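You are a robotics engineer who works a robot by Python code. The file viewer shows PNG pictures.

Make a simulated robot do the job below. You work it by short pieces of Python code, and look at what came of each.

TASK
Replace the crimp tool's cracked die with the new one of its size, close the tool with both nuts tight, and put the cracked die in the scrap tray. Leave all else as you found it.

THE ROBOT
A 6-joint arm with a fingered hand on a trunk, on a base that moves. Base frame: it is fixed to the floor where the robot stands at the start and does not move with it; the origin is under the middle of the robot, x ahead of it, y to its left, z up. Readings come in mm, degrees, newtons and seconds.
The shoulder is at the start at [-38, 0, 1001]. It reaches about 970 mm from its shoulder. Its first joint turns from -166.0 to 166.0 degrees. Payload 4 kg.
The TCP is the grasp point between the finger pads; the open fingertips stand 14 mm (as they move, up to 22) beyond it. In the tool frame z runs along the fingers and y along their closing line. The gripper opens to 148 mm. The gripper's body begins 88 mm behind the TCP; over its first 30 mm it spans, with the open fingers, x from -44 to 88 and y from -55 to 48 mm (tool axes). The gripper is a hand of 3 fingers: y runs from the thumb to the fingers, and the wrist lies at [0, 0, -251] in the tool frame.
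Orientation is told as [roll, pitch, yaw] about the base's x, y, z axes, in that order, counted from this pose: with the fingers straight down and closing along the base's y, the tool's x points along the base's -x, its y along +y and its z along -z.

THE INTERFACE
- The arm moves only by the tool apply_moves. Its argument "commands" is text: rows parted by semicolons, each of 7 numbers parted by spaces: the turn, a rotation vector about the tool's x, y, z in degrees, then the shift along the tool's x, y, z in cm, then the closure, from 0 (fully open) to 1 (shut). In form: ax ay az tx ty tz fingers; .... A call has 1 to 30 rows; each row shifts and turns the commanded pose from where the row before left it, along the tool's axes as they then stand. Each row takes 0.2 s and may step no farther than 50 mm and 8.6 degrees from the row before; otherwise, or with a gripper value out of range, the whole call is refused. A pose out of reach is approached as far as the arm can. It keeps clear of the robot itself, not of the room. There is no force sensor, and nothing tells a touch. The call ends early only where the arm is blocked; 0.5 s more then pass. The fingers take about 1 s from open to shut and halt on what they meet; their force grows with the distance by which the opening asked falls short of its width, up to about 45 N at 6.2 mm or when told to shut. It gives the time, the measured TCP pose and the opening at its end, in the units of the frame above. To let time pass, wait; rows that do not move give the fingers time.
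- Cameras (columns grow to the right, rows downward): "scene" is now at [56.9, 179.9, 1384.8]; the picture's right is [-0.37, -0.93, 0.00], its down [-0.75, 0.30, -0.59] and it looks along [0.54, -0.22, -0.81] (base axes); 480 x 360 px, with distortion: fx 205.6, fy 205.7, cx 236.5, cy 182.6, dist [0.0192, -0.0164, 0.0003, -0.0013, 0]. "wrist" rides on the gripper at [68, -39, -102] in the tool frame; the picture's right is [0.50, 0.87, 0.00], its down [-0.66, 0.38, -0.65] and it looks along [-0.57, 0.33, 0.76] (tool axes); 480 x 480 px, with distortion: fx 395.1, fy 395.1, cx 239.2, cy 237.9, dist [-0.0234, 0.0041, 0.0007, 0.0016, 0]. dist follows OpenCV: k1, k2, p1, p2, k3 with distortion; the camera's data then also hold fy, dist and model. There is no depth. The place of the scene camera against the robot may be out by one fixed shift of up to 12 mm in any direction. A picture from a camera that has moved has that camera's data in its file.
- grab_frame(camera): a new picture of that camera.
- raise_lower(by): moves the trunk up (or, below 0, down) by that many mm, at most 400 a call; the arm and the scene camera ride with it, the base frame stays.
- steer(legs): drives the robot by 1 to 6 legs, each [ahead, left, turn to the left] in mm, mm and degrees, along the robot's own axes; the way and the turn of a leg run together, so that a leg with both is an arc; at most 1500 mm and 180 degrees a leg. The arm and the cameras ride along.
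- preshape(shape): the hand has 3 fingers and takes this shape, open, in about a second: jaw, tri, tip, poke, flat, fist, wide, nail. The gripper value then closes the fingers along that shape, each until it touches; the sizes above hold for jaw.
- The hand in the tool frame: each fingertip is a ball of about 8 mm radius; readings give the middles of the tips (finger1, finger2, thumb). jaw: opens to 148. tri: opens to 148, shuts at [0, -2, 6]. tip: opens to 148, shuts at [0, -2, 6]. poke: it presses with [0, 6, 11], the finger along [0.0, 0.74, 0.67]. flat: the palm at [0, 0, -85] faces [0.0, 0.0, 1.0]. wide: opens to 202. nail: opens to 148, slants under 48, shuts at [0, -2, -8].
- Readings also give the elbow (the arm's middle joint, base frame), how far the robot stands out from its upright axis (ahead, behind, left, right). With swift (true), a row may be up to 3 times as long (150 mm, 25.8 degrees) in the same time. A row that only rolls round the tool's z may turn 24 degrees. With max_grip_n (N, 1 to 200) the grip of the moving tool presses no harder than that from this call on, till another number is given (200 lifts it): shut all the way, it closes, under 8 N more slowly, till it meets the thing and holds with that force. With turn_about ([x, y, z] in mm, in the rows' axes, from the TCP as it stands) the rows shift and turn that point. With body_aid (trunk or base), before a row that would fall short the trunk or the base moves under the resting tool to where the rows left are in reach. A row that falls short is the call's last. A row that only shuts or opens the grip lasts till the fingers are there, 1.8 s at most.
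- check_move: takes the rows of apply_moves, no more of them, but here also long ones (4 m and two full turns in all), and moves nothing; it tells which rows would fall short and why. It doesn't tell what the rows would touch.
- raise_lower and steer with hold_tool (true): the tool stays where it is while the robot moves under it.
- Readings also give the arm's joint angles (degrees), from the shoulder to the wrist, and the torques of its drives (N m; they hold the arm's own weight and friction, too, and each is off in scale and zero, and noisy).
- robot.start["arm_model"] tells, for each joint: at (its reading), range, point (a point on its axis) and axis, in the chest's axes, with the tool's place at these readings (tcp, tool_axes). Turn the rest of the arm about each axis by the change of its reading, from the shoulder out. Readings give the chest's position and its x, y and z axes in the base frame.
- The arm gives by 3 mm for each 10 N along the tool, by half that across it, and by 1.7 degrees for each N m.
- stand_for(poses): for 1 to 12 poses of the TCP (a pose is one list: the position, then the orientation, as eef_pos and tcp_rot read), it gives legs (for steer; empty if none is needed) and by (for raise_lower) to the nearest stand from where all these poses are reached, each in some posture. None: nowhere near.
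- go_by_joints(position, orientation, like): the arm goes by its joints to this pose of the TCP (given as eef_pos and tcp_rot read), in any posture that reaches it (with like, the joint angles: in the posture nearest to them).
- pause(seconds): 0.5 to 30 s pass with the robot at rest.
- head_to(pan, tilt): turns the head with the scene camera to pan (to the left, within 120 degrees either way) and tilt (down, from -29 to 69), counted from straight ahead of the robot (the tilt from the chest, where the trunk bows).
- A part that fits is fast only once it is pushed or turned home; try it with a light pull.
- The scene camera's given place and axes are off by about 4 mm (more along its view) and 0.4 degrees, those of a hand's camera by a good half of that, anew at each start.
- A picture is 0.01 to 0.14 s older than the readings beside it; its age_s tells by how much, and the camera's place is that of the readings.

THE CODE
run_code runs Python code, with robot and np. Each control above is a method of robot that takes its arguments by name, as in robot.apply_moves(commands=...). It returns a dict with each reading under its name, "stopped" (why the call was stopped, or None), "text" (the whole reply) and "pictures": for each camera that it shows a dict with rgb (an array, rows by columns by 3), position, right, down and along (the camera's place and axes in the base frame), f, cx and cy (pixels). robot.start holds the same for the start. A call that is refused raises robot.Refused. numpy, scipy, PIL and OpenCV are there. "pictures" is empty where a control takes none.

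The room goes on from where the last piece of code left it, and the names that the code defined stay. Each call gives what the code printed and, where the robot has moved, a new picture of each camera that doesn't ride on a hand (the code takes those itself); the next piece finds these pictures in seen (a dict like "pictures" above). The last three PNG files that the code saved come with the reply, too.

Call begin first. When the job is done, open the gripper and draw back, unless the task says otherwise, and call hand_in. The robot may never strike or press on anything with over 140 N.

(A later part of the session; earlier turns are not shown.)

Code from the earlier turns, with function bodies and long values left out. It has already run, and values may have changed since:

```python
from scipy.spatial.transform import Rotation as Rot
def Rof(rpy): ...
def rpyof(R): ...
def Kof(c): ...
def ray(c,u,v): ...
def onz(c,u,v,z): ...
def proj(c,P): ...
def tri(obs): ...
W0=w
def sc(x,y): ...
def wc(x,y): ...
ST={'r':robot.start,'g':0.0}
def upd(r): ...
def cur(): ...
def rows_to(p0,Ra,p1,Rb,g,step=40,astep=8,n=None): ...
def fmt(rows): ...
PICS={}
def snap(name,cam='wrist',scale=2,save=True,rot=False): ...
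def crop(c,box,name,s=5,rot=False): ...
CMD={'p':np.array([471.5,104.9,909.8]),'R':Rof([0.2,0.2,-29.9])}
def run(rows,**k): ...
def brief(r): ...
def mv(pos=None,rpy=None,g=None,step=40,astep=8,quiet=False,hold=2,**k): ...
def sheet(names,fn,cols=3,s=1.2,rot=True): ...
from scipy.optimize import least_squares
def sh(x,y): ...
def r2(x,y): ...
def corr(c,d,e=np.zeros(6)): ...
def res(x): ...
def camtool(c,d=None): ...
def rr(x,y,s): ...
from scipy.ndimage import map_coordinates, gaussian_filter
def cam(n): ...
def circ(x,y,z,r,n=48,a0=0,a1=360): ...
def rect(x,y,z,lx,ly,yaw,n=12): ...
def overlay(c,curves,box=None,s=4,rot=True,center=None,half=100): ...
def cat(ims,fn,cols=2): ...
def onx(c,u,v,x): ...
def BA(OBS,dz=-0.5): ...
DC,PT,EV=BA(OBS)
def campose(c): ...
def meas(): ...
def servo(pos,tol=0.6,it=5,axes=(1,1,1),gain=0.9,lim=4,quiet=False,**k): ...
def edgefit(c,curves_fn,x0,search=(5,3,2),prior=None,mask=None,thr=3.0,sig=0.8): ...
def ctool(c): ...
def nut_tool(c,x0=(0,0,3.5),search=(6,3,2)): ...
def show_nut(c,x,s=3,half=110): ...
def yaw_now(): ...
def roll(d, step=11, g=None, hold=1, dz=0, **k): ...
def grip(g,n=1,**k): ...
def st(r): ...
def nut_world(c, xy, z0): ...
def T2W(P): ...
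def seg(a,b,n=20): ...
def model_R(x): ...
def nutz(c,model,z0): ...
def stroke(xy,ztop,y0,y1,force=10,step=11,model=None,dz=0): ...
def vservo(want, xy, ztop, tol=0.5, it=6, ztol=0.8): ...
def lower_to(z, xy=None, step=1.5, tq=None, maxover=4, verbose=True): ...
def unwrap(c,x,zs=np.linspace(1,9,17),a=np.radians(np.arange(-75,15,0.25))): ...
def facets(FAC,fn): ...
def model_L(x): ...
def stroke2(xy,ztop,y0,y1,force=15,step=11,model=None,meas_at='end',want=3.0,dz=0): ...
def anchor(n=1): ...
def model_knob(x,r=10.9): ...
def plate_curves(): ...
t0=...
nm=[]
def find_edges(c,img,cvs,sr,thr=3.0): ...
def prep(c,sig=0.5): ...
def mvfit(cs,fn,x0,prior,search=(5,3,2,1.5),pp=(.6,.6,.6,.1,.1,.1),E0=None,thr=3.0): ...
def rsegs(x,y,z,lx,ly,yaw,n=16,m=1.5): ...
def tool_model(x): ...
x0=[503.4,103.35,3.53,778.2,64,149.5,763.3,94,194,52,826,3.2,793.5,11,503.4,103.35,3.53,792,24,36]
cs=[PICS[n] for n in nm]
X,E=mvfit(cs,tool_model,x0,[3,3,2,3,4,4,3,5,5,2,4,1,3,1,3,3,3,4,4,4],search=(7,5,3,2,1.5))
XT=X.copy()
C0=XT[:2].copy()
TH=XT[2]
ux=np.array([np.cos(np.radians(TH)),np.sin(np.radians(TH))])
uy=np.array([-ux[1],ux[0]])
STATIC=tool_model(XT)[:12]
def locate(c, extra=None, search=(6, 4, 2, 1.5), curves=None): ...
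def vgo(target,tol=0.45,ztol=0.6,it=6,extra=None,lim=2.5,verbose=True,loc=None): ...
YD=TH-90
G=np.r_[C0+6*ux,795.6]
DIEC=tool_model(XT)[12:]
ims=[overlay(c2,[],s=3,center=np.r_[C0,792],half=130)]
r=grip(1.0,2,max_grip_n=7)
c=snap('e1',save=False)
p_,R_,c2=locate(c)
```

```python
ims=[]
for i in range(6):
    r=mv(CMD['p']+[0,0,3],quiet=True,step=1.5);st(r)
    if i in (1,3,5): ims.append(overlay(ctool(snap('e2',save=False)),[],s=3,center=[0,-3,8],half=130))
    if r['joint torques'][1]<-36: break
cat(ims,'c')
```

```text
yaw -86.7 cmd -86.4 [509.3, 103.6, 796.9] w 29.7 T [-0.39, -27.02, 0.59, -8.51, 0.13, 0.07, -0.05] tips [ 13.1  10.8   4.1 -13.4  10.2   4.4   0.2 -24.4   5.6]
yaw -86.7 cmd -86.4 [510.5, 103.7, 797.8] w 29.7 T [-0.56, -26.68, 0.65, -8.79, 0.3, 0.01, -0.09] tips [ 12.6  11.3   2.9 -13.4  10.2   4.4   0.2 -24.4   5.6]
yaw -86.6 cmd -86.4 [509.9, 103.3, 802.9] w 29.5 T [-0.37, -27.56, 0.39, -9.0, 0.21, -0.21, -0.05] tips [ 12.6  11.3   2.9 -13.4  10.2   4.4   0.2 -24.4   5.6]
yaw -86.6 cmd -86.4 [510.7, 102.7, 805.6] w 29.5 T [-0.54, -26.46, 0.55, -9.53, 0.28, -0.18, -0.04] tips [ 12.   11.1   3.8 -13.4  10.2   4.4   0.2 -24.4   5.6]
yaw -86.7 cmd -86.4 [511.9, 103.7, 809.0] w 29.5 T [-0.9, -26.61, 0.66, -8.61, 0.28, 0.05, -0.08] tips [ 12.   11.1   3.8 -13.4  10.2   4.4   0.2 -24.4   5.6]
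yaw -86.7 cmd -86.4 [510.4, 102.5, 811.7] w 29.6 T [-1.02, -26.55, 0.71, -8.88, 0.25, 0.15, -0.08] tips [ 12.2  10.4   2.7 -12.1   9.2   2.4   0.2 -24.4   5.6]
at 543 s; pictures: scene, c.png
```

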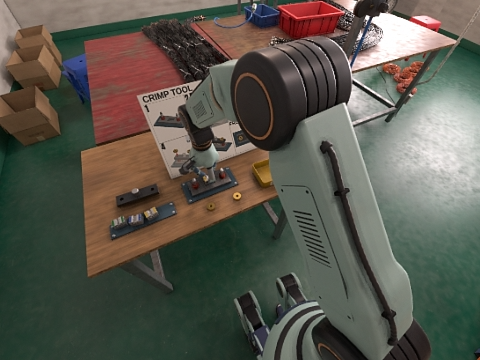

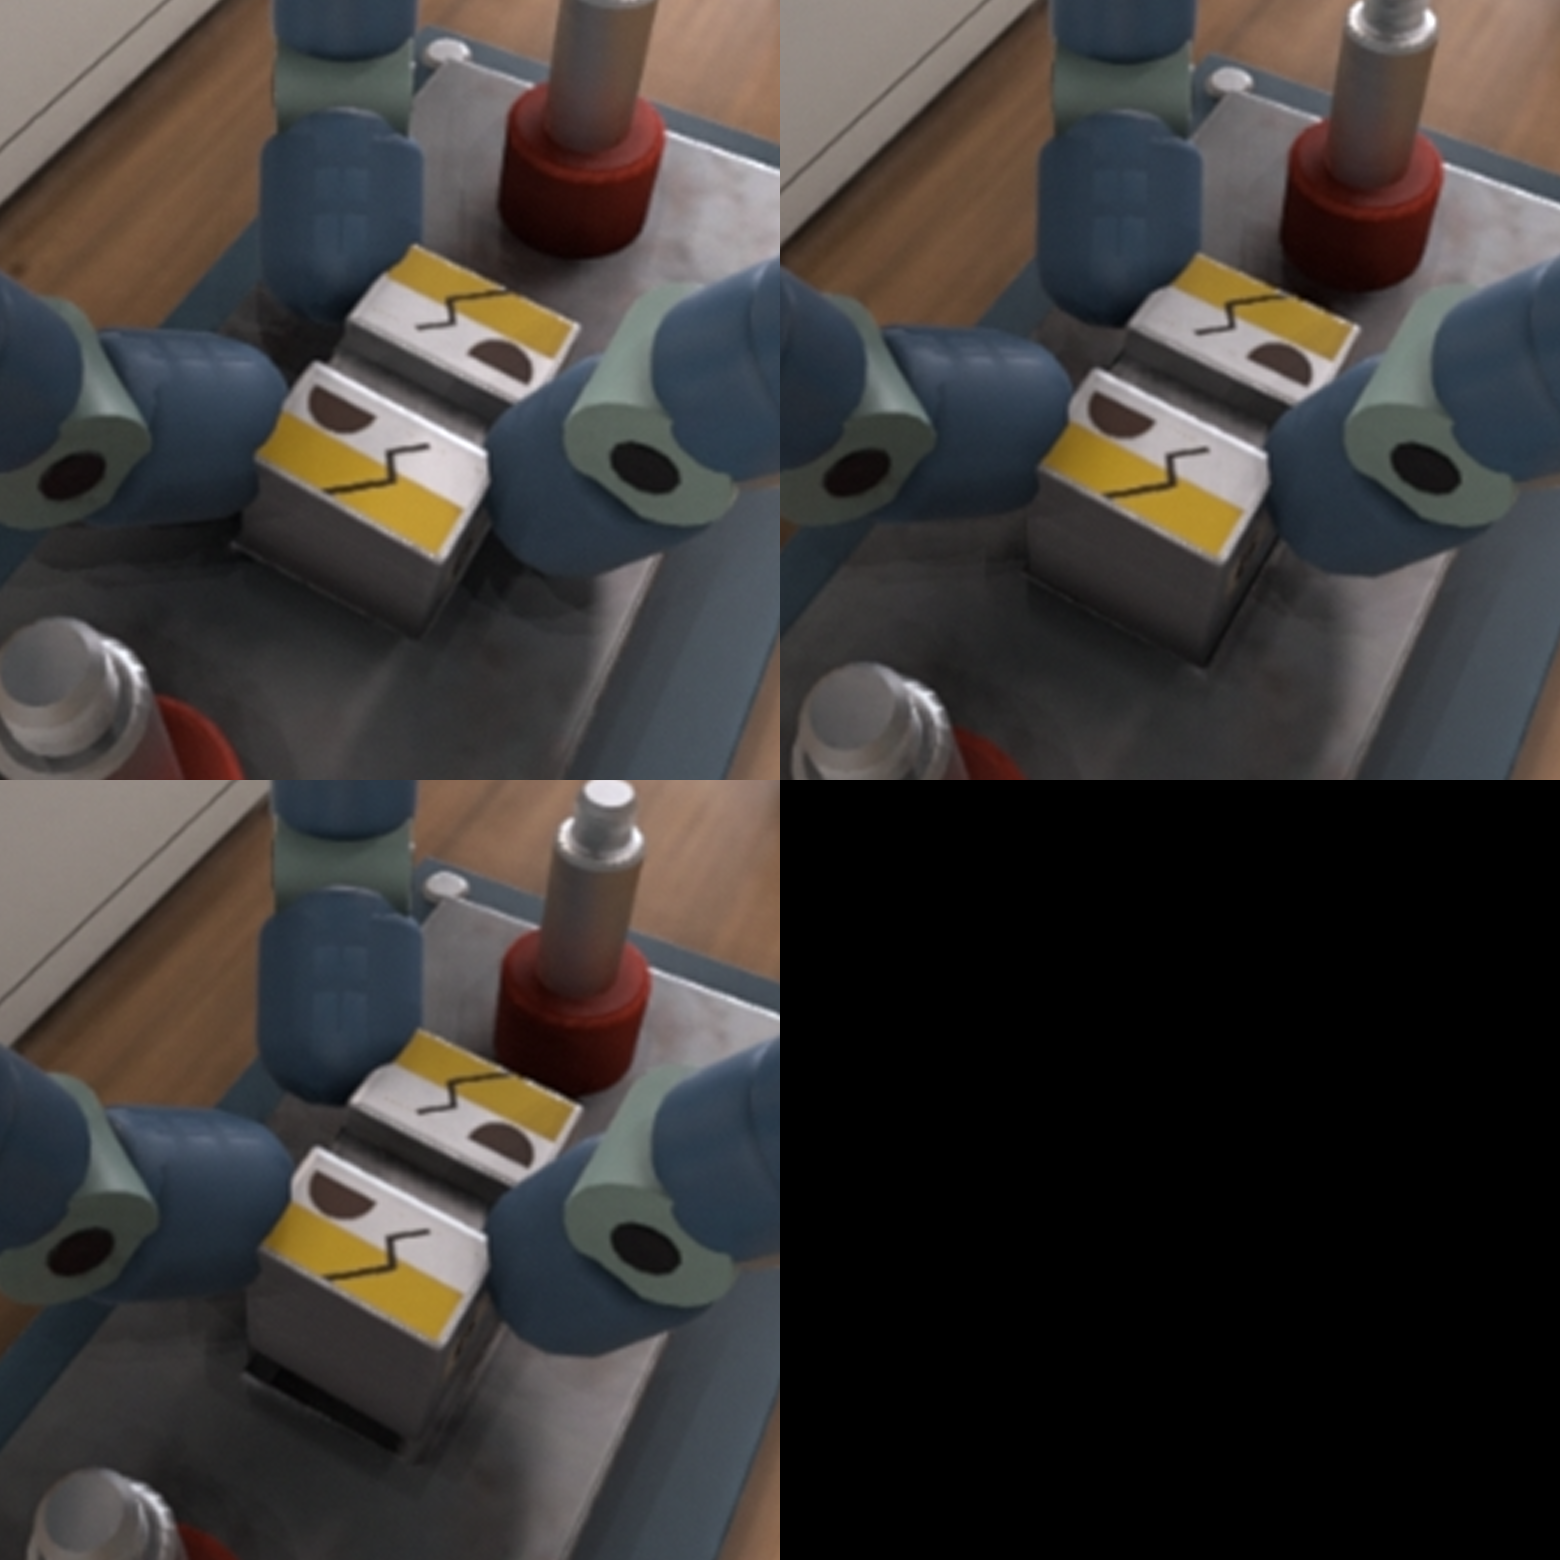

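```python
DH=26.0
def die_local():
    a=11.8;b=17.9
    # local: x across, y along, z up, origin at the top centre
    cv=[seg([-a,4.5,0],[-a,b-1,0],10),seg([-a,-b+1,0],[-a,-4.5,0],10),seg([a,4.5,0],[a,b-1,0],10),seg([a,-b+1,0],[a,-4.5,0],10),seg([-a+1,b,0],[a-1,b,0],16),seg([-a+1,-b,0],[a-1,-b,0],16)]
    cv+=[seg([-a+1.5,s*10.9,0],[a-1.5,s*10.9,0],14) for s in (1,-1)]
    cv+=[seg([-a+1.5,3.4,0],[a-1.5,3.4,0],14),seg([-a+1.5,-3.4,0],[a-1.5,-3.4,0],14)]
    return cv
def die_sides():
    a=11.9;b=17.9
    return [seg([-a,b,-2],[-a,b,-DH+2],14),seg([a,b,-10],[a,b,-DH+2],10),seg([-a+1,b,-DH],[a-1,b,-DH],14)]
# die axes in the tool frame when gripped as planned: x_die=+y_tool, y_die=+x_tool, z_die=-z_tool
RD0=np.array([[0,1,0],[1,0,0],[0,0,-1.]])
def die_pose(x): return x[:3],RD0@Rot.from_rotvec(x[3:6],degrees=True).as_matrix()
def die_curves(x,sides=False):
    t,Rm=die_pose(x);return [c_@Rm.T+t for c_ in die_local()+(die_sides() if sides else [])]
def sfit(c,fn,x0,prior,search=(6,4,2,1.5),thr=3.0):
    img=prep(c);x0=np.array(x0,float);x=x0.copy()
    for sr in search:
        T,N,ok=find_edges(c,img,fn(x),sr,thr)
        def f(y):
            e=((proj(c,np.vstack(fn(y)))-T)*N).sum(1)[ok];e=np.sign(e)*np.sqrt(0.25*np.log1p(e*e/0.25))
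            return np.r_[e,(y-x0)/np.array(prior)]
        x=least_squares(f,x).x
    e=((proj(c,np.vstack(fn(x)))-T)*N).sum(1)[ok]
    return x,(int((np.abs(e)<0.6).sum()),len(ok))
ims=[]
for i in range(2):
    c=snap('e3',save=False)
    x,q=sfit(ctool(c),die_curves,[0,-7,4,0,0,0],[4,4,4,10,10,10]);print(x,q)
    ims.append(overlay(ctool(c),die_curves(x,True),s=5,center=[0,-3,10],half=85))
    if i==0: r=upd(robot.pause(seconds=3));st(r)
cat(ims,'c')
```

```text
[ 0.06 -7.35  5.39 -1.61 -4.37 -0.27] (94, 128)
yaw -86.7 cmd -86.4 [510.6, 102.5, 811.8] w 29.6 T [-0.8, -26.4, 0.36, -8.54, 0.31, 0.06, -0.11] tips [ 12.2  10.4   2.7 -12.1   9.2   2.4   0.2 -24.4   5.6]
[ 0.05 -7.35  5.4  -1.63 -4.38 -0.27] (93, 128)
at 546 s; pictures: scene, c.png
```

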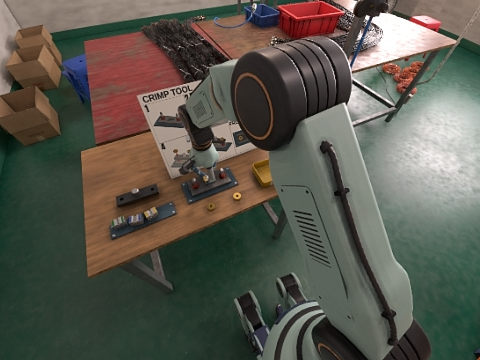

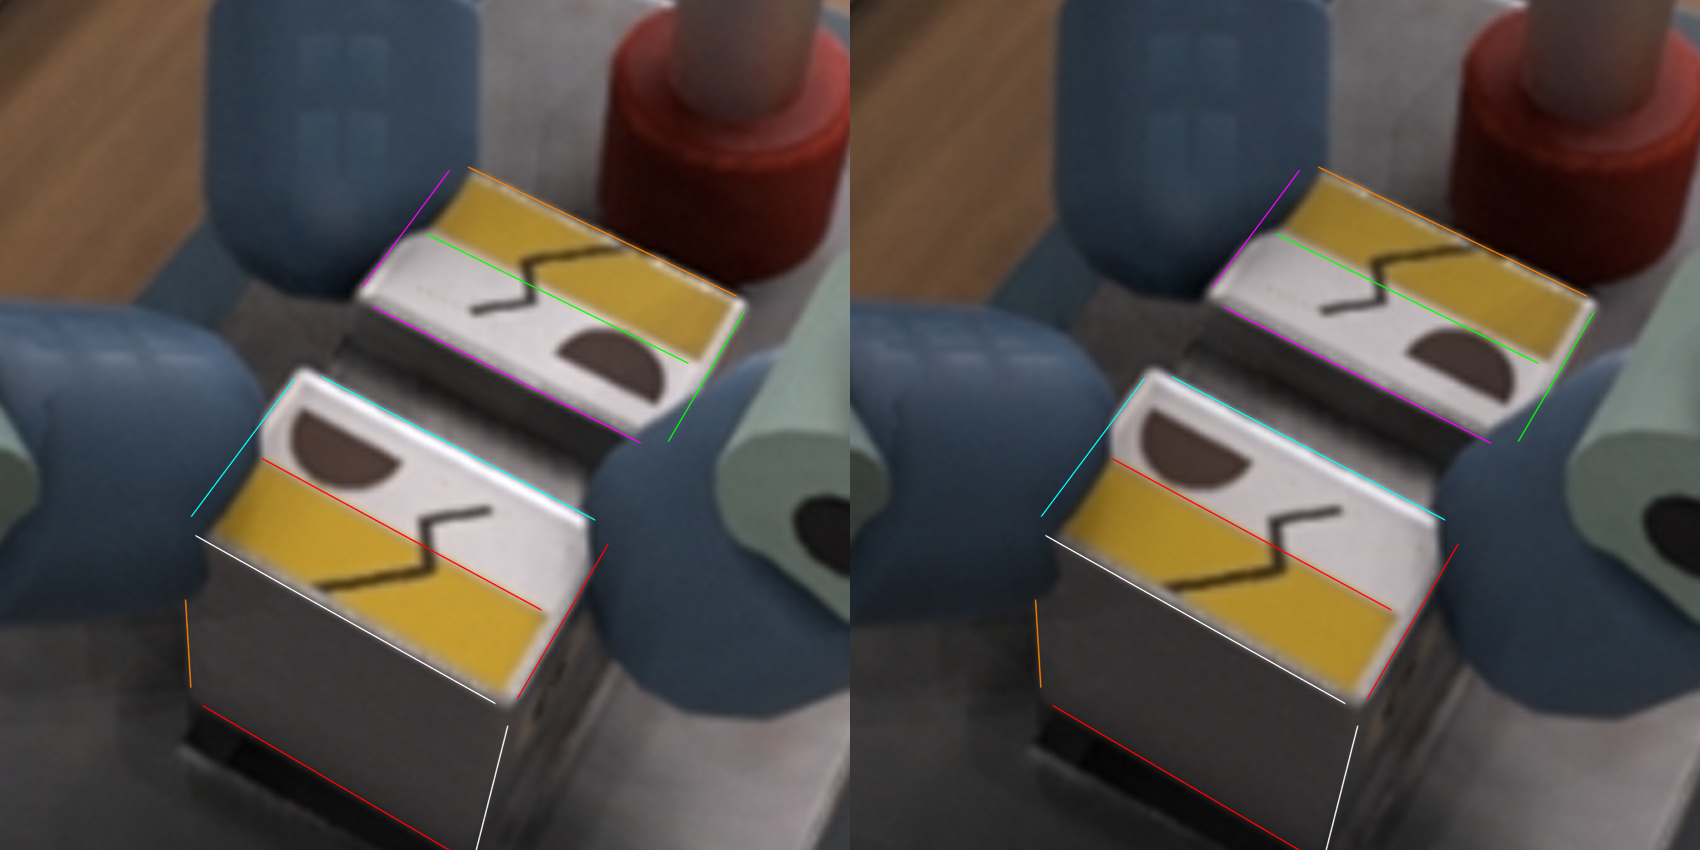

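```python
c=snap('v',save=False);p_,R_,c2=locate(c);print(p_)
r=mv(CMD['p']+[0,0,max(0,813.5-p_[2])],quiet=True,step=1)
r=mv(CMD['p']+np.r_[ux*20,0],step=3,hold=3)
def die_world(c,x0):
    p_,R_,c2=locate(c)
    x,q=sfit(ctool(c),die_curves,x0,[4,4,4,10,10,10])
    t,Rm=die_pose(x);Pw=p_+R_@t;Rw=R_@Rm
    B=Pw-Rw[:,2]*DH
    rel=lambda P: np.array([(P[:2]-C0)@ux,(P[:2]-C0)@uy,P[2]])
    eul=Rot.from_matrix(Rw).as_euler('xyz',degrees=True)-[0,0,TH]
    print('TCP',rel(p_),'| die in hand',x,q,'| top',rel(Pw),'bottom',rel(B),'angles',eul)
    return x,Pw,Rw,p_,R_,c2
xd,Pw,Rw,p_,R_,c2=die_world(snap('v',save=False),x)
for i in range(6):
    if Pw[2]<778.45+DH+0.35: break
    r=mv(CMD['p']-[0,0,min(2,max(0.8,Pw[2]-778.45-DH))],quiet=True,step=1,hold=3);st(r)
    xd,Pw,Rw,p_,R_,c2=die_world(snap('v',save=False),xd)
cat([overlay(c2,STATIC,s=3,center=Pw,half=170)],'c',1)
```

```text
[510.14 103.37 812.78]
t 548.3 pos [530.6, 104.9, 813.8] rot [0.3, 0.2, -86.7] w 29.6 err [-0.41 -1.01  2.42] [ 0.22 -0.29 -0.26] J [-10.8, 32.0, 0.0, 85.5, -2.5, 51.3, 8.7] 
TCP [ 27.09  -1.04 812.47] | die in hand [-0.06 -7.33  5.6  -1.88 -4.44 -0.32] (93, 128) | top [ 19.78  -1.08 806.84] bottom [ 21.87  -1.92 780.94] angles [-1.84 -4.62 -0.37]
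yaw -86.7 cmd -86.4 [530.5, 104.9, 809.7] w 29.6 T [-0.71, -27.37, 0.46, -8.93, 0.32, 0.11, -0.11] tips [ 12.2  10.4   2.7 -12.1   9.2   2.4   0.2 -24.4   5.6]
TCP [ 26.88  -0.35 810.96] | die in hand [-0.05 -7.34  5.58 -1.9  -4.52 -0.33] (92, 128) | top [ 19.56  -0.38 805.36] bottom [ 21.69  -1.23 779.46] angles [-1.85 -4.71 -0.37]
yaw -86.7 cmd -86.4 [531.3, 104.8, 809.5] w 29.6 T [-0.59, -27.52, 0.66, -9.12, 0.23, 0.09, -0.09] tips [ 12.2  10.4   2.7 -12.1   9.2   2.4   0.2 -24.4   5.6]
TCP [ 26.99  -0.33 810.01] | die in hand [-0.04 -7.34  5.58 -1.92 -4.51 -0.33] (93, 128) | top [ 19.68  -0.36 804.4 ] bottom [ 21.81  -1.24 778.5 ] angles [-1.92 -4.73 -0.39]
at 550 s; pictures: scene, c.png
```

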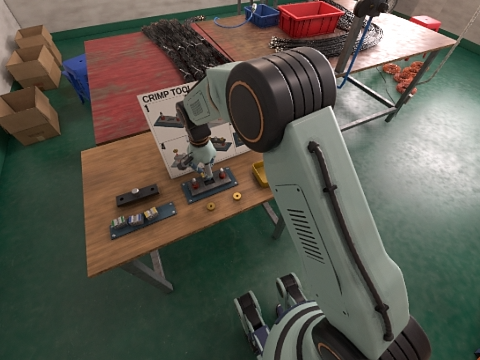

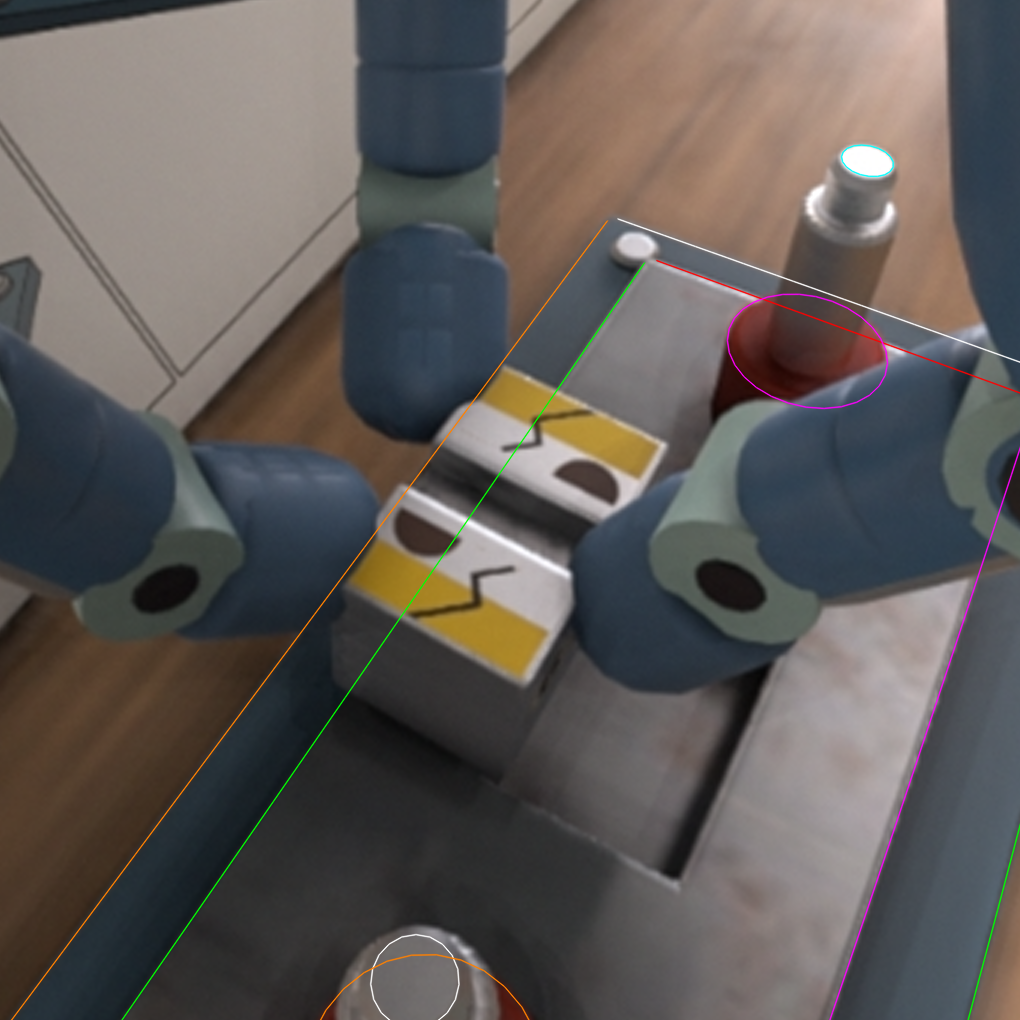

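```python
r=mv(CMD['p']-[0,0,1.3],quiet=True,step=1,hold=3)
xd,Pw,Rw,p_,R_,c2=die_world(snap('v',save=False),xd)
r=grip(0.67,2)
xd,Pw,Rw,p_,R_,c2=die_world(snap('v',save=False),[0,-5.5,4.3,0,0,0])
ims=[overlay(c2,STATIC,s=3,center=Pw,half=130)]
tgt=np.r_[Pw[:2]+6*ux,Pw[2]-4.5]
r=mv(CMD['p']+(tgt-p_),quiet=True,step=2,hold=3)
p_,R_,c2=vgo(tgt,tol=0.6,ztol=1)
xd,Pw,Rw,p_,R_,c2=die_world(snap('v',save=False),[0,-6,-4.5,0,0,0])
r=grip(1.0,2,max_grip_n=7);st(r)
xd,Pw,Rw,p_,R_,c2=die_world(snap('v',save=False),xd)
ims.append(overlay(ctool(PICS['v']),die_curves(xd,True),s=3,center=[0,-3,5],half=130))
for i in range(2):
    r=mv(CMD['p']+[0,0,3],quiet=True,step=1.5,hold=3);st(r)
    xd,Pw,Rw,p_,R_,c2=die_world(snap('v',save=False),xd)
ims.append(overlay(ctool(PICS['v']),die_curves(xd,True),s=3,center=[0,-3,5],half=130))
cat(ims,'c')
```

```text
TCP [ 27.08  -0.47 809.33] | die in hand [-0.12 -7.32  5.38 -0.66 -4.34 -0.3 ] (91, 128) | top [ 19.78  -0.57 803.92] bottom [ 21.85  -0.87 778.  ] angles [-0.62 -4.57 -0.39]
TCP [ 27.17  -0.4  808.44] | die in hand [ 0.34 -6.15  4.44  0.    0.41 -0.3 ] (111, 128) | top [ 21.04  -0.05 803.98] bottom [ 20.95  -0.05 777.98] angles [ 0.02  0.2  -0.41]
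  at [532.04 105.53 799.93] e [-0.89 -0.02 -0.45] yaw -86.57
  at [530.72 104.94 798.99] e [0.43 0.57 0.49] yaw -86.56
TCP [ 26.58  -0.58 799.01] | die in hand [ 0.56 -5.45 -5.06  0.19  0.09 -0.15] (111, 128) | top [ 21.1   -0.01 804.05] bottom [ 21.18   0.07 778.05] angles [ 0.18 -0.17 -0.26]
yaw -86.7 cmd -86.4 [530.5, 104.3, 798.5] w 30.4 T [-0.65, -27.44, 0.74, -8.58, 0.33, 0.16, -0.14] tips [ 15.3  10.5   4.2 -15.   10.6   4.5   0.7 -24.2   6.6]
TCP [ 26.63  -0.59 798.58] | die in hand [ 0.53 -6.68 -5.53  0.02 -1.34 -0.38] (111, 128) | top [ 19.93  -0.04 804.08] bottom [ 20.64  -0.03 778.09] angles [ 0.03 -1.58 -0.51]
yaw -86.7 cmd -86.4 [529.9, 105.1, 801.4] w 30.5 T [-0.95, -27.31, 0.68, -8.83, 0.32, 0.1, -0.06] tips [ 14.4  11.5   4.  -14.3  10.4   4.7   0.7 -24.2   6.6]
TCP [ 26.76  -0.63 802.16] | die in hand [ 0.66 -7.06 -5.57 -0.2  -2.29  0.11] (111, 128) | top [ 19.67   0.05 807.71] bottom [ 20.82  -0.06 781.73] angles [-0.23 -2.52 -0.01]
yaw -86.7 cmd -86.4 [531.3, 104.9, 803.7] w 30.5 T [-0.97, -27.43, 0.59, -9.24, 0.34, 0.09, -0.1] tips [ 14.4  11.5   4.  -14.3  10.4   4.7  -0.5 -24.6   5.4]
TCP [ 26.89  -0.59 804.92] | die in hand [ 0.51 -7.44 -5.58 -0.12 -2.46 -0.54] (110, 128) | top [ 19.43  -0.06 810.47] bottom [ 20.65  -0.14 784.5 ] angles [-0.15 -2.7  -0.67]
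at 560 s; pictures: scene, c.png
```

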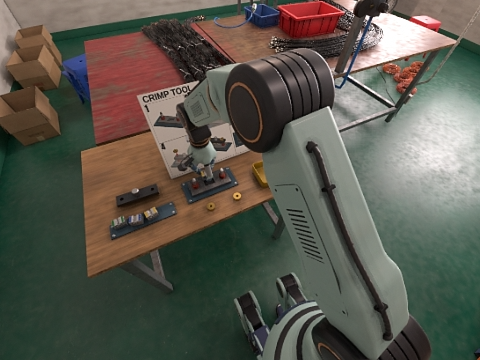

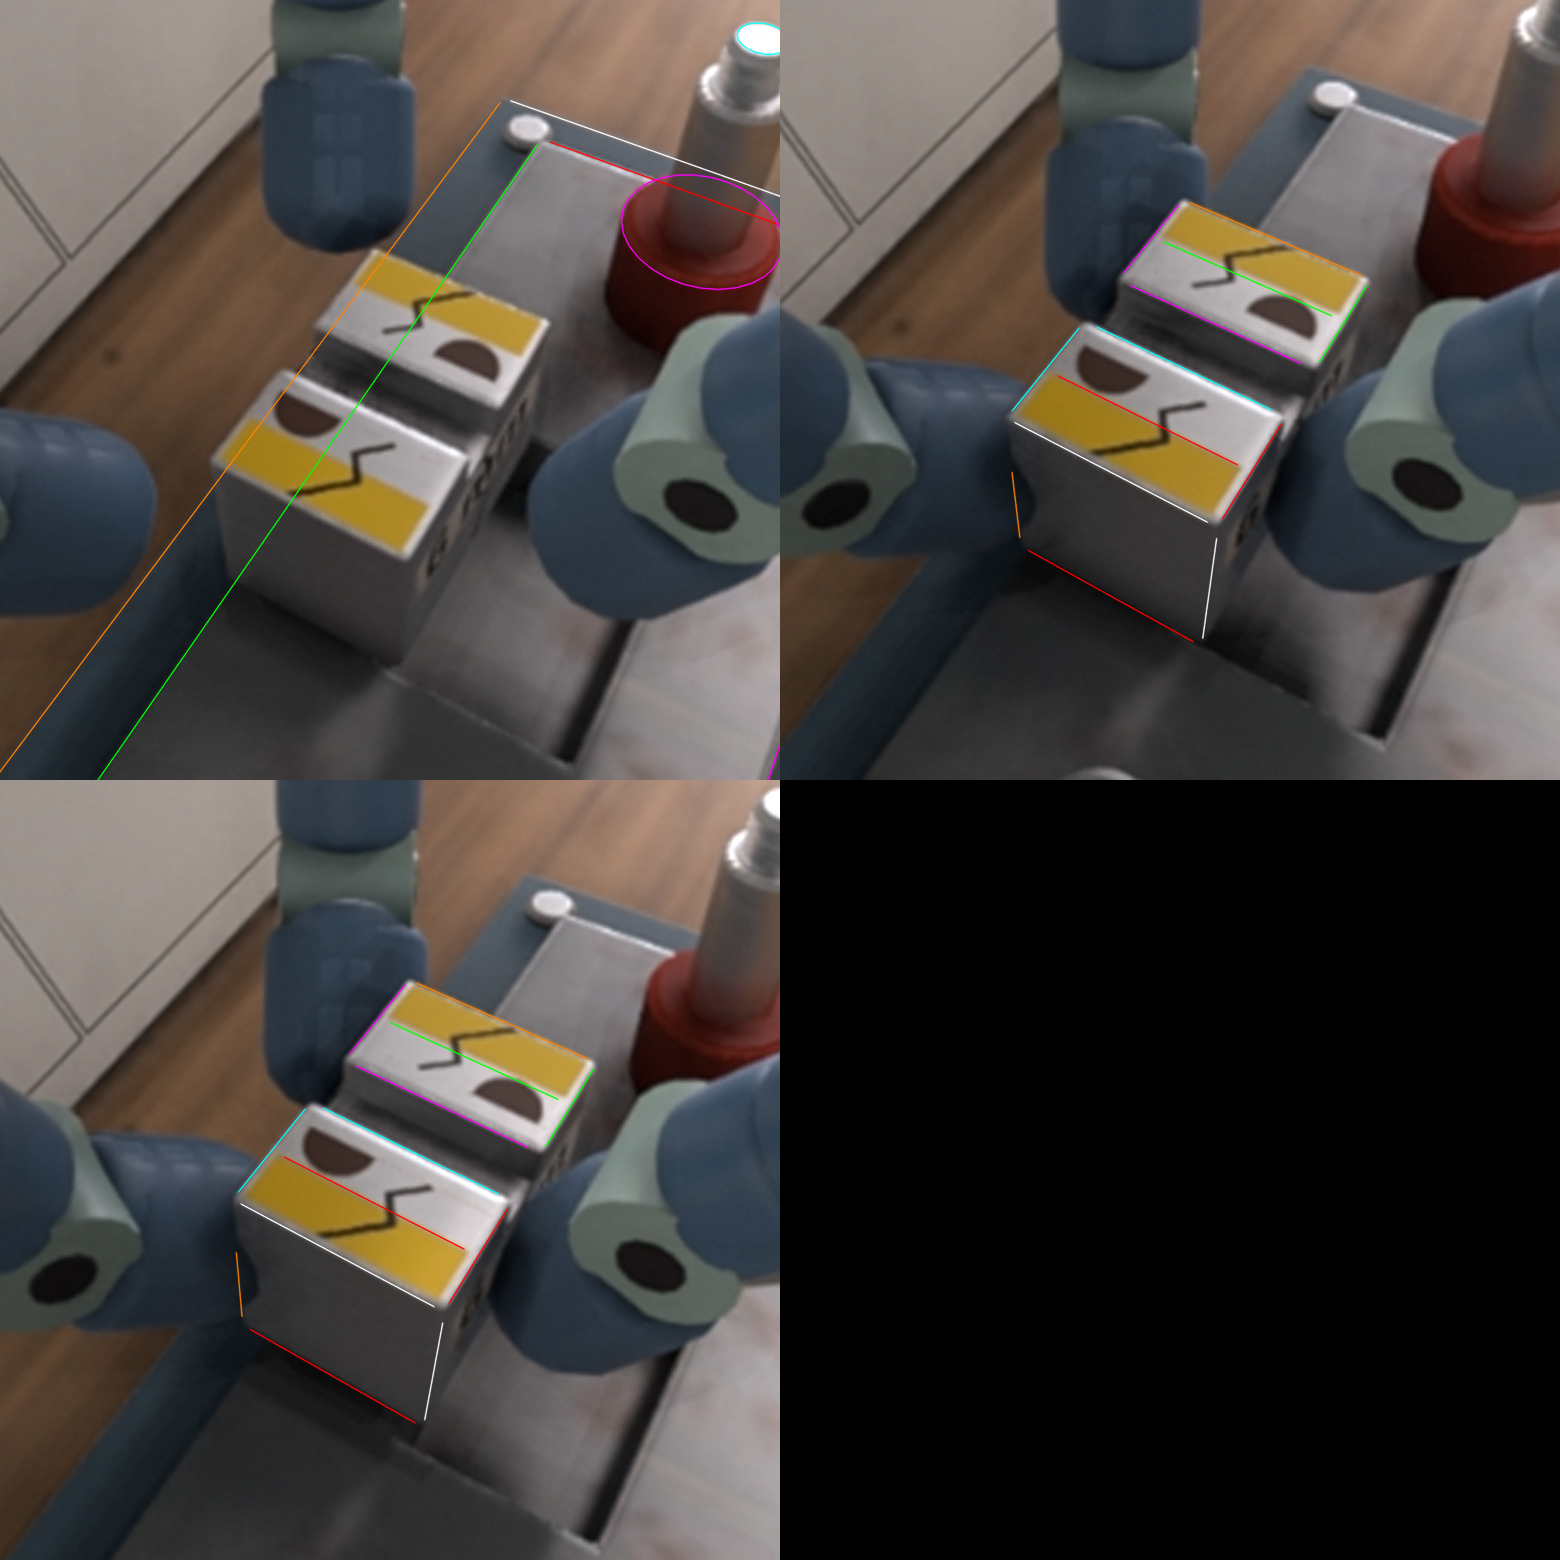

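```python
r=mv(CMD['p']+[0,0,70],step=8);anchor()
r=mv([478,-138,875],step=20,hold=3)
c=snap('tr1',save=False)
x,q=sfit(ctool(c),die_curves,xd,[4,4,4,10,10,10]);print(x,q)
cat([overlay(corr(c,DC),[],s=2),overlay(corr(W0|{'tcp':(np.array(robot.start['eef_pos']),Rof(robot.start['tcp_rot']))},DC),[],s=2)],'c')
PICS['W0']=W0|{'tcp':(np.array(robot.start['eef_pos']),Rof(robot.start['tcp_rot']))}
```

```text
t 561.8 pos [529.4, 104.5, 874.8] rot [0.3, 0.2, -86.7] w 29.7 err [-0.7  -1.74  0.97] [ 0.22 -0.29 -0.26] J [-11.1, 27.1, 0.0, 83.0, -2.4, 58.6, 8.7] 
t 565.2 pos [478.8, -139.4, 876.4] rot [0.0, -0.1, -86.4] w 29.8 err [ 0.8 -1.4  1.4] [-0.1  -0.01  0.04] J [16.1, 21.1, 0.0, 93.8, 3.7, 54.2, -21.5] 
[ 0.49 -7.18 -5.31  0.03 -2.59  0.16] (110, 128)
at 565 s; pictures: scene, c.png
```

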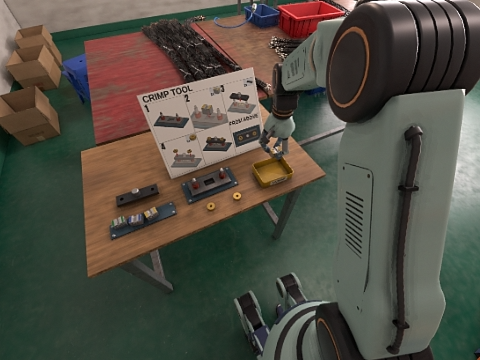

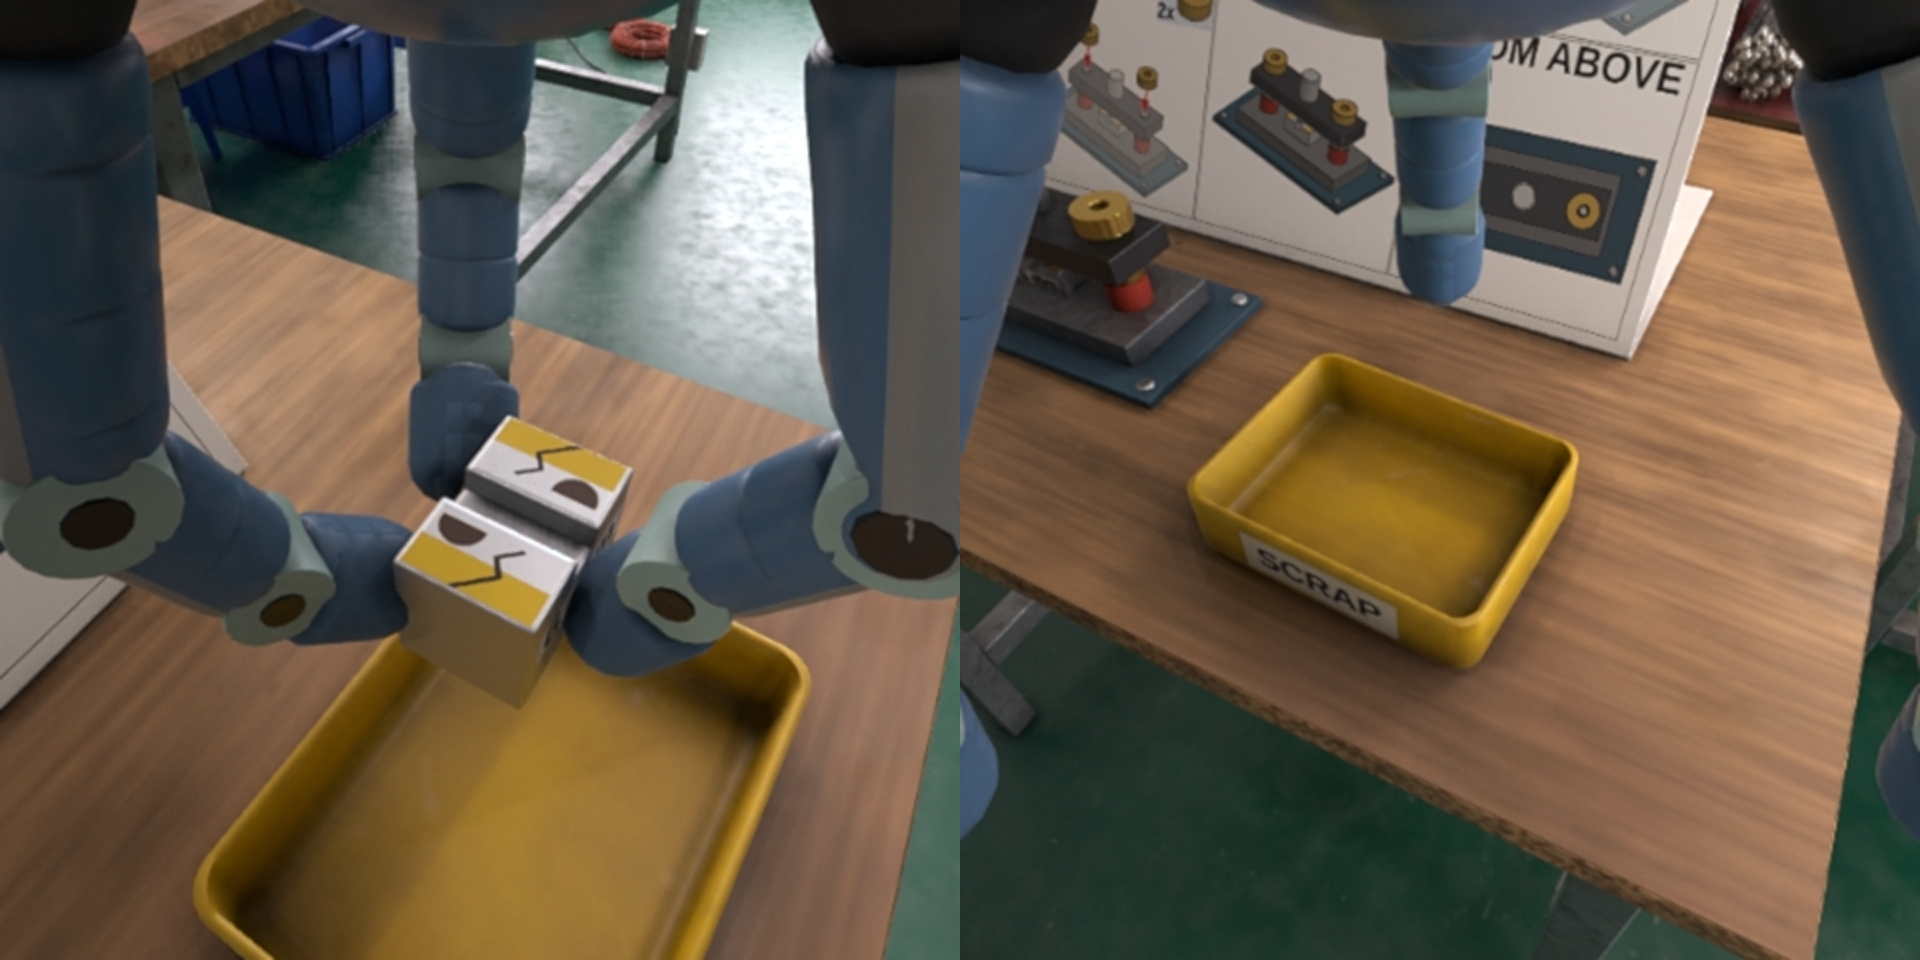

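```python
c1=corr(PICS['tr1'],DC);c0=corr(PICS['W0'],DC);c3=cam('c-150')
# rim corners (middle of the rounded rim)
A=tri([(c1,*r2(203,895)),(c0,*r2(1330-960,356)),(c3,*sh(670,691))]);print('back left',A)
B=tri([(c1,*r2(804,675)),(c0,*r2(1473-960,622)),]);print('front right',B)
zt=(A[0][2]+B[0][2])/2
for n,(x,y) in dict(BL=(1330,356),BR=(1574,452),FR=(1473,622),FL=(1193,487)).items(): print(n,onz(c0,*r2(x-960,y),zt))
def tray_model(x): return rsegs(x[0],x[1],x[2],x[3],x[4],x[5],20,m=12)
XS,E=mvfit([PICS['tr1'],PICS['W0'],PICS['c-150']],tray_model,[469,-136,zt,98,128,0],[5,5,3,6,6,3],search=(4,3,2));print(XS)
cat([overlay(corr(PICS[n],DC,E[i]),tray_model(XS)+rsegs(XS[0],XS[1],761,XS[3]-12,XS[4]-12,XS[5]),s=2) for i,n in enumerate(['tr1','W0'])],'d')
```

```text
back left (array([500.84, -87.65, 825.23]), [15.33, 17.95, 25.9])
front right (array([ 416.19, -198.62,  791.85]), [1.4, 1.4])
BL [492.49 -88.68 808.54]
BR [ 492.92 -201.47  808.54]
FR [ 408.5  -203.57  808.54]
FL [407.1  -87.86 808.54]
[ 468.54 -136.75  810.06   97.73  131.86    0.9 ]
at 565 s; pictures: d.png
```

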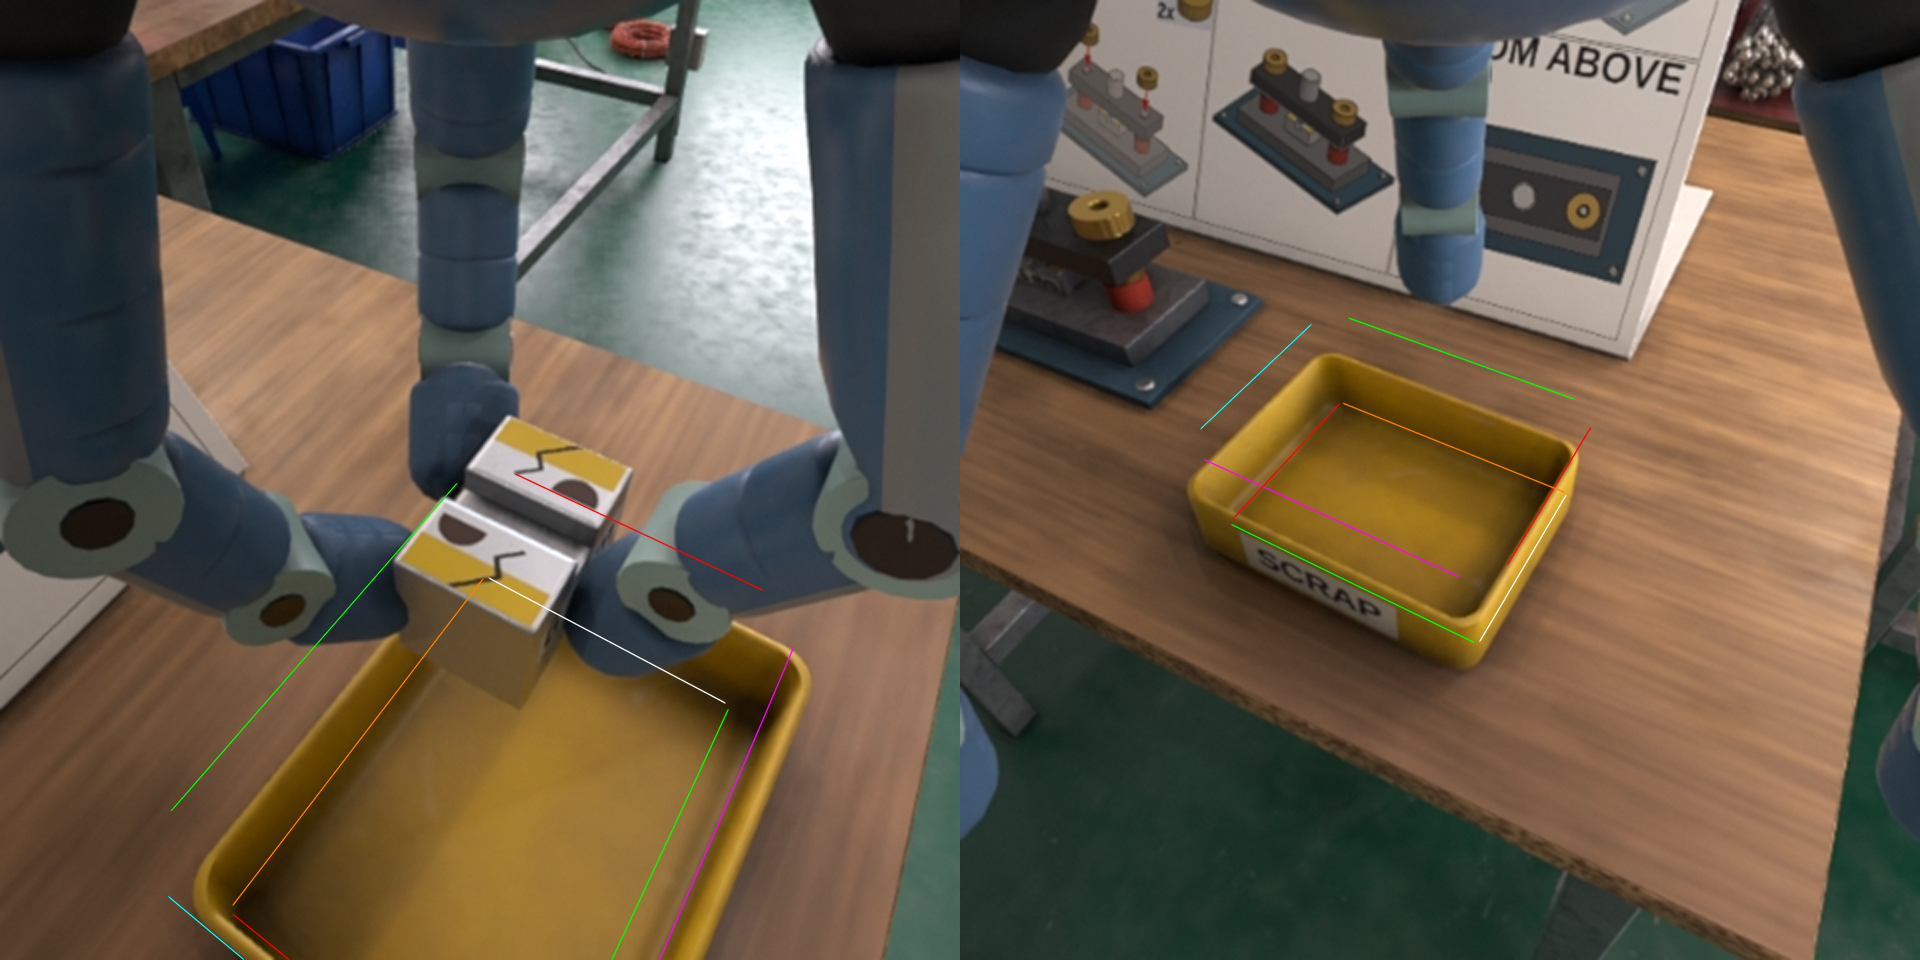

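```python
A=tri([(c1,*r2(203,895)),(c0,*r2(1330-960,356))]);print('back left',A)
zt=(A[0][2]+B[0][2])/2
Q={n:onz(c0,*r2(x-960,y),zt) for n,(x,y) in dict(BL=(1330,356),BR=(1574,452),FR=(1473,622),FL=(1193,487)).items()};print(Q)
ctr=np.mean(list(Q.values()),0)
XS,E=mvfit([PICS['tr1'],PICS['W0']],tray_model,[ctr[0],ctr[1],zt,98,130,0],[5,5,3,6,6,3],search=(4,3,2));print(XS)
cat([overlay(corr(PICS[n],DC,E[i]),tray_model(XS)+rsegs(XS[0],XS[1],761,XS[3]-12,XS[4]-12,XS[5]),s=2) for i,n in enumerate(['tr1','W0'])],'e')
```

```text
back left (array([507.8 , -74.86, 791.1 ]), [0.73, 0.73])
{'BL': array([508.25, -75.35, 791.48]), 'BR': array([ 508.71, -196.91,  791.48]), 'FR': array([ 417.73, -199.17,  791.48]), 'FL': array([416.22, -74.45, 791.48])}
[ 462.74 -135.11  792.58   97.16  127.82    0.9 ]
at 565 s; pictures: e.png
```

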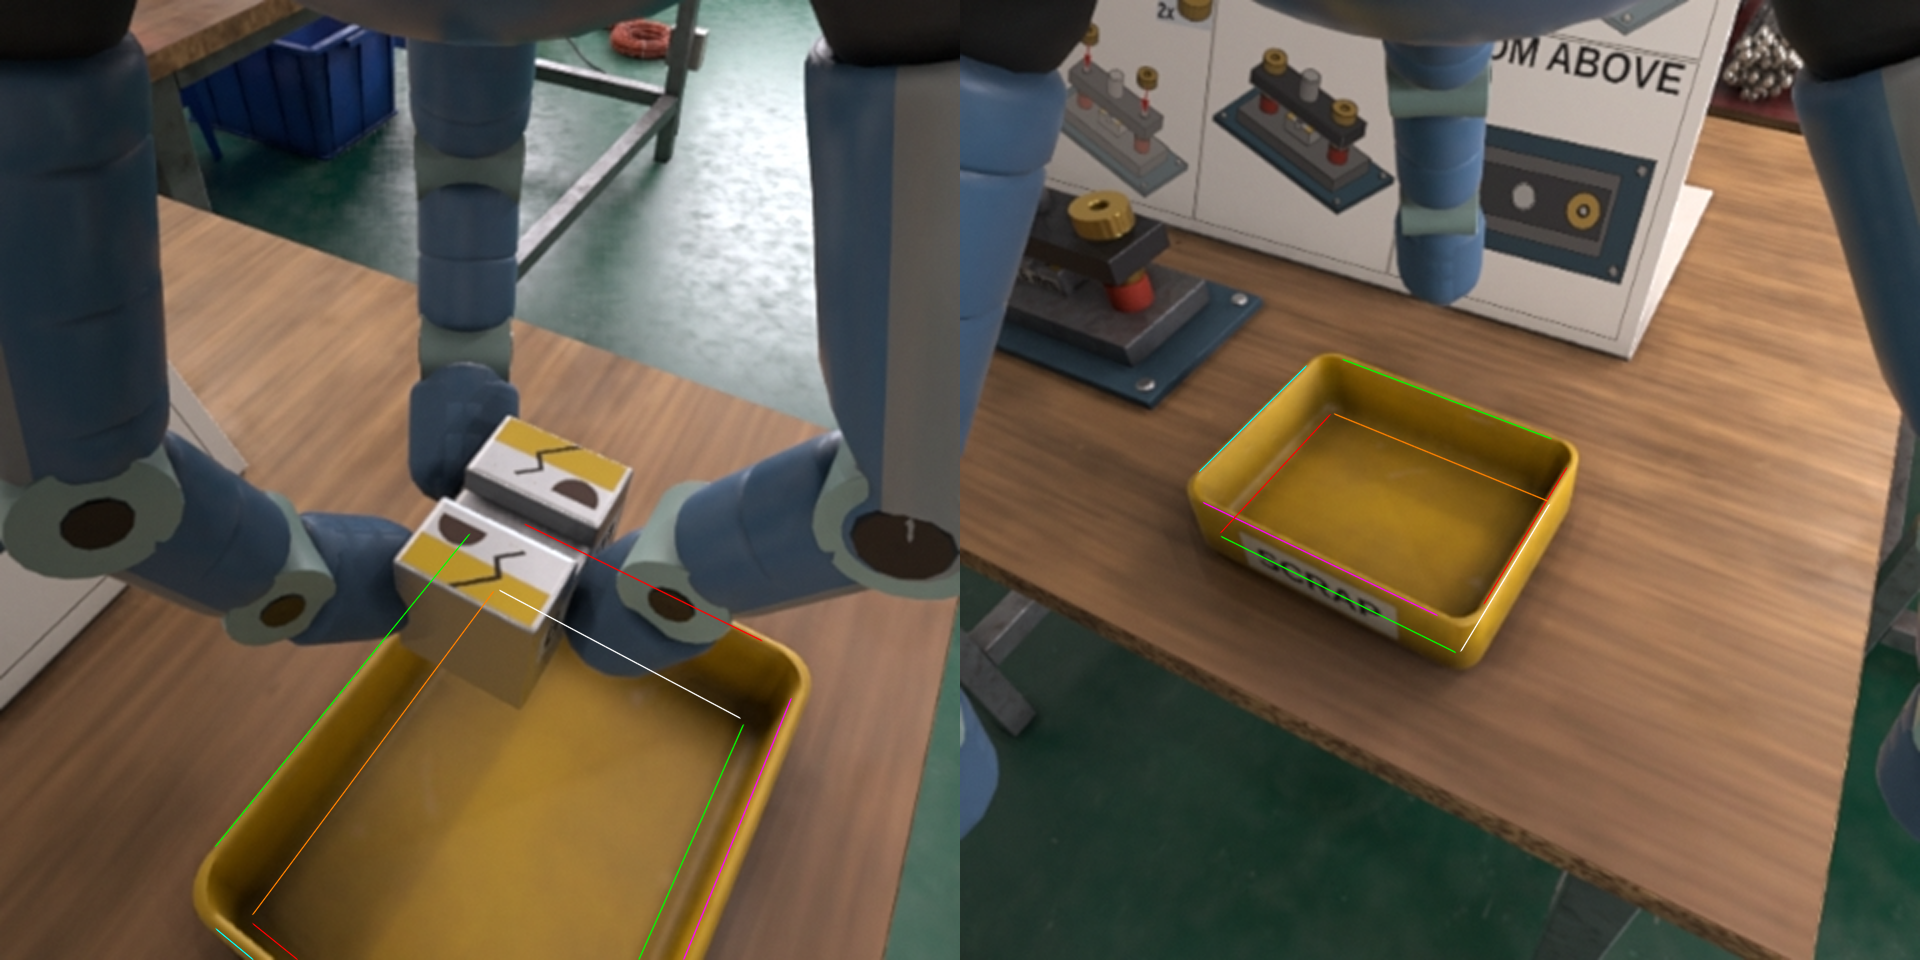

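```python
TP=np.array([468.7,-135.3])
r=mv([*TP,830],[0,0,-89],step=12,hold=3)
servo([*TP,830],it=2,tol=1.0,axes=(1,1,0))
r=mv(CMD['p']-[0,0,meas()[2]-788],step=6,hold=3);st(r)
for i in range(10):
    r=mv(CMD['p']-[0,0,1.2],quiet=True);m=meas()
    c=snap('v',save=False);x,q=sfit(ctool(c),die_curves,xd,[4,4,4,10,10,10])
    print('cmd %.1f'%CMD['p'][2],m,r['joint torques'][1],r['joint torques'][3],x)
    if i==0: t0=r['joint torques'][1]
    if i>0 and r['joint torques'][1]>t0+2: break
    if m[2]<779: break
cat([overlay(ctool(c),[],s=2)],'c',1)
```

```text
t 566.7 pos [469.3, -135.5, 831.0] rot [0.0, -0.1, -89.0] w 29.8 err [ 0.6 -0.2  1. ] [-0.1 -0.  -0. ] J [15.7, 23.7, 0.0, 97.9, 4.0, 47.5, -19.1] 
servo 0 meas [ 469.39 -135.76  831.47] cmd [ 468.7 -135.3  830. ]
t 569.0 pos [470.2, -133.9, 787.0] rot [0.0, -0.1, -89.0] w 30.1 err [1.5  1.4  0.47] [-0.1 -0.  -0. ] J [15.4, 28.1, 0.0, 98.8, 4.3, 42.2, -19.2] 
yaw -89.0 cmd -89.0 [470.2, -133.9, 787.0] w 30.1 T [1.25, -25.65, 0.49, -8.08, 0.31, 0.11, -0.11] tips [ 14.4  11.5   4.  -13.1  10.9   3.6  -0.5 -24.6   5.4]
cmd 785.3 [ 470.84 -134.8   785.35] -25.61 -7.84 [ 0.65 -7.27 -5.49  0.2  -2.64  0.16]
cmd 784.1 [ 470.33 -135.86  783.75] -25.95 -7.7 [ 0.62 -7.26 -5.45  0.18 -2.71  0.16]
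cmd 782.9 [ 470.39 -135.91  783.26] -25.39 -8.23 [ 0.65 -7.27 -5.48  0.16 -2.62  0.15]
cmd 781.7 [ 469.75 -135.62  783.31] -25.3 -8.08 [ 0.61 -7.26 -5.47  0.3  -2.66  0.16]
cmd 780.5 [ 469.52 -136.54  782.45] -23.25 -7.3 [ 0.53 -6.86 -5.83  0.46 -1.6   0.11]
at 573 s; pictures: scene, c.png
```

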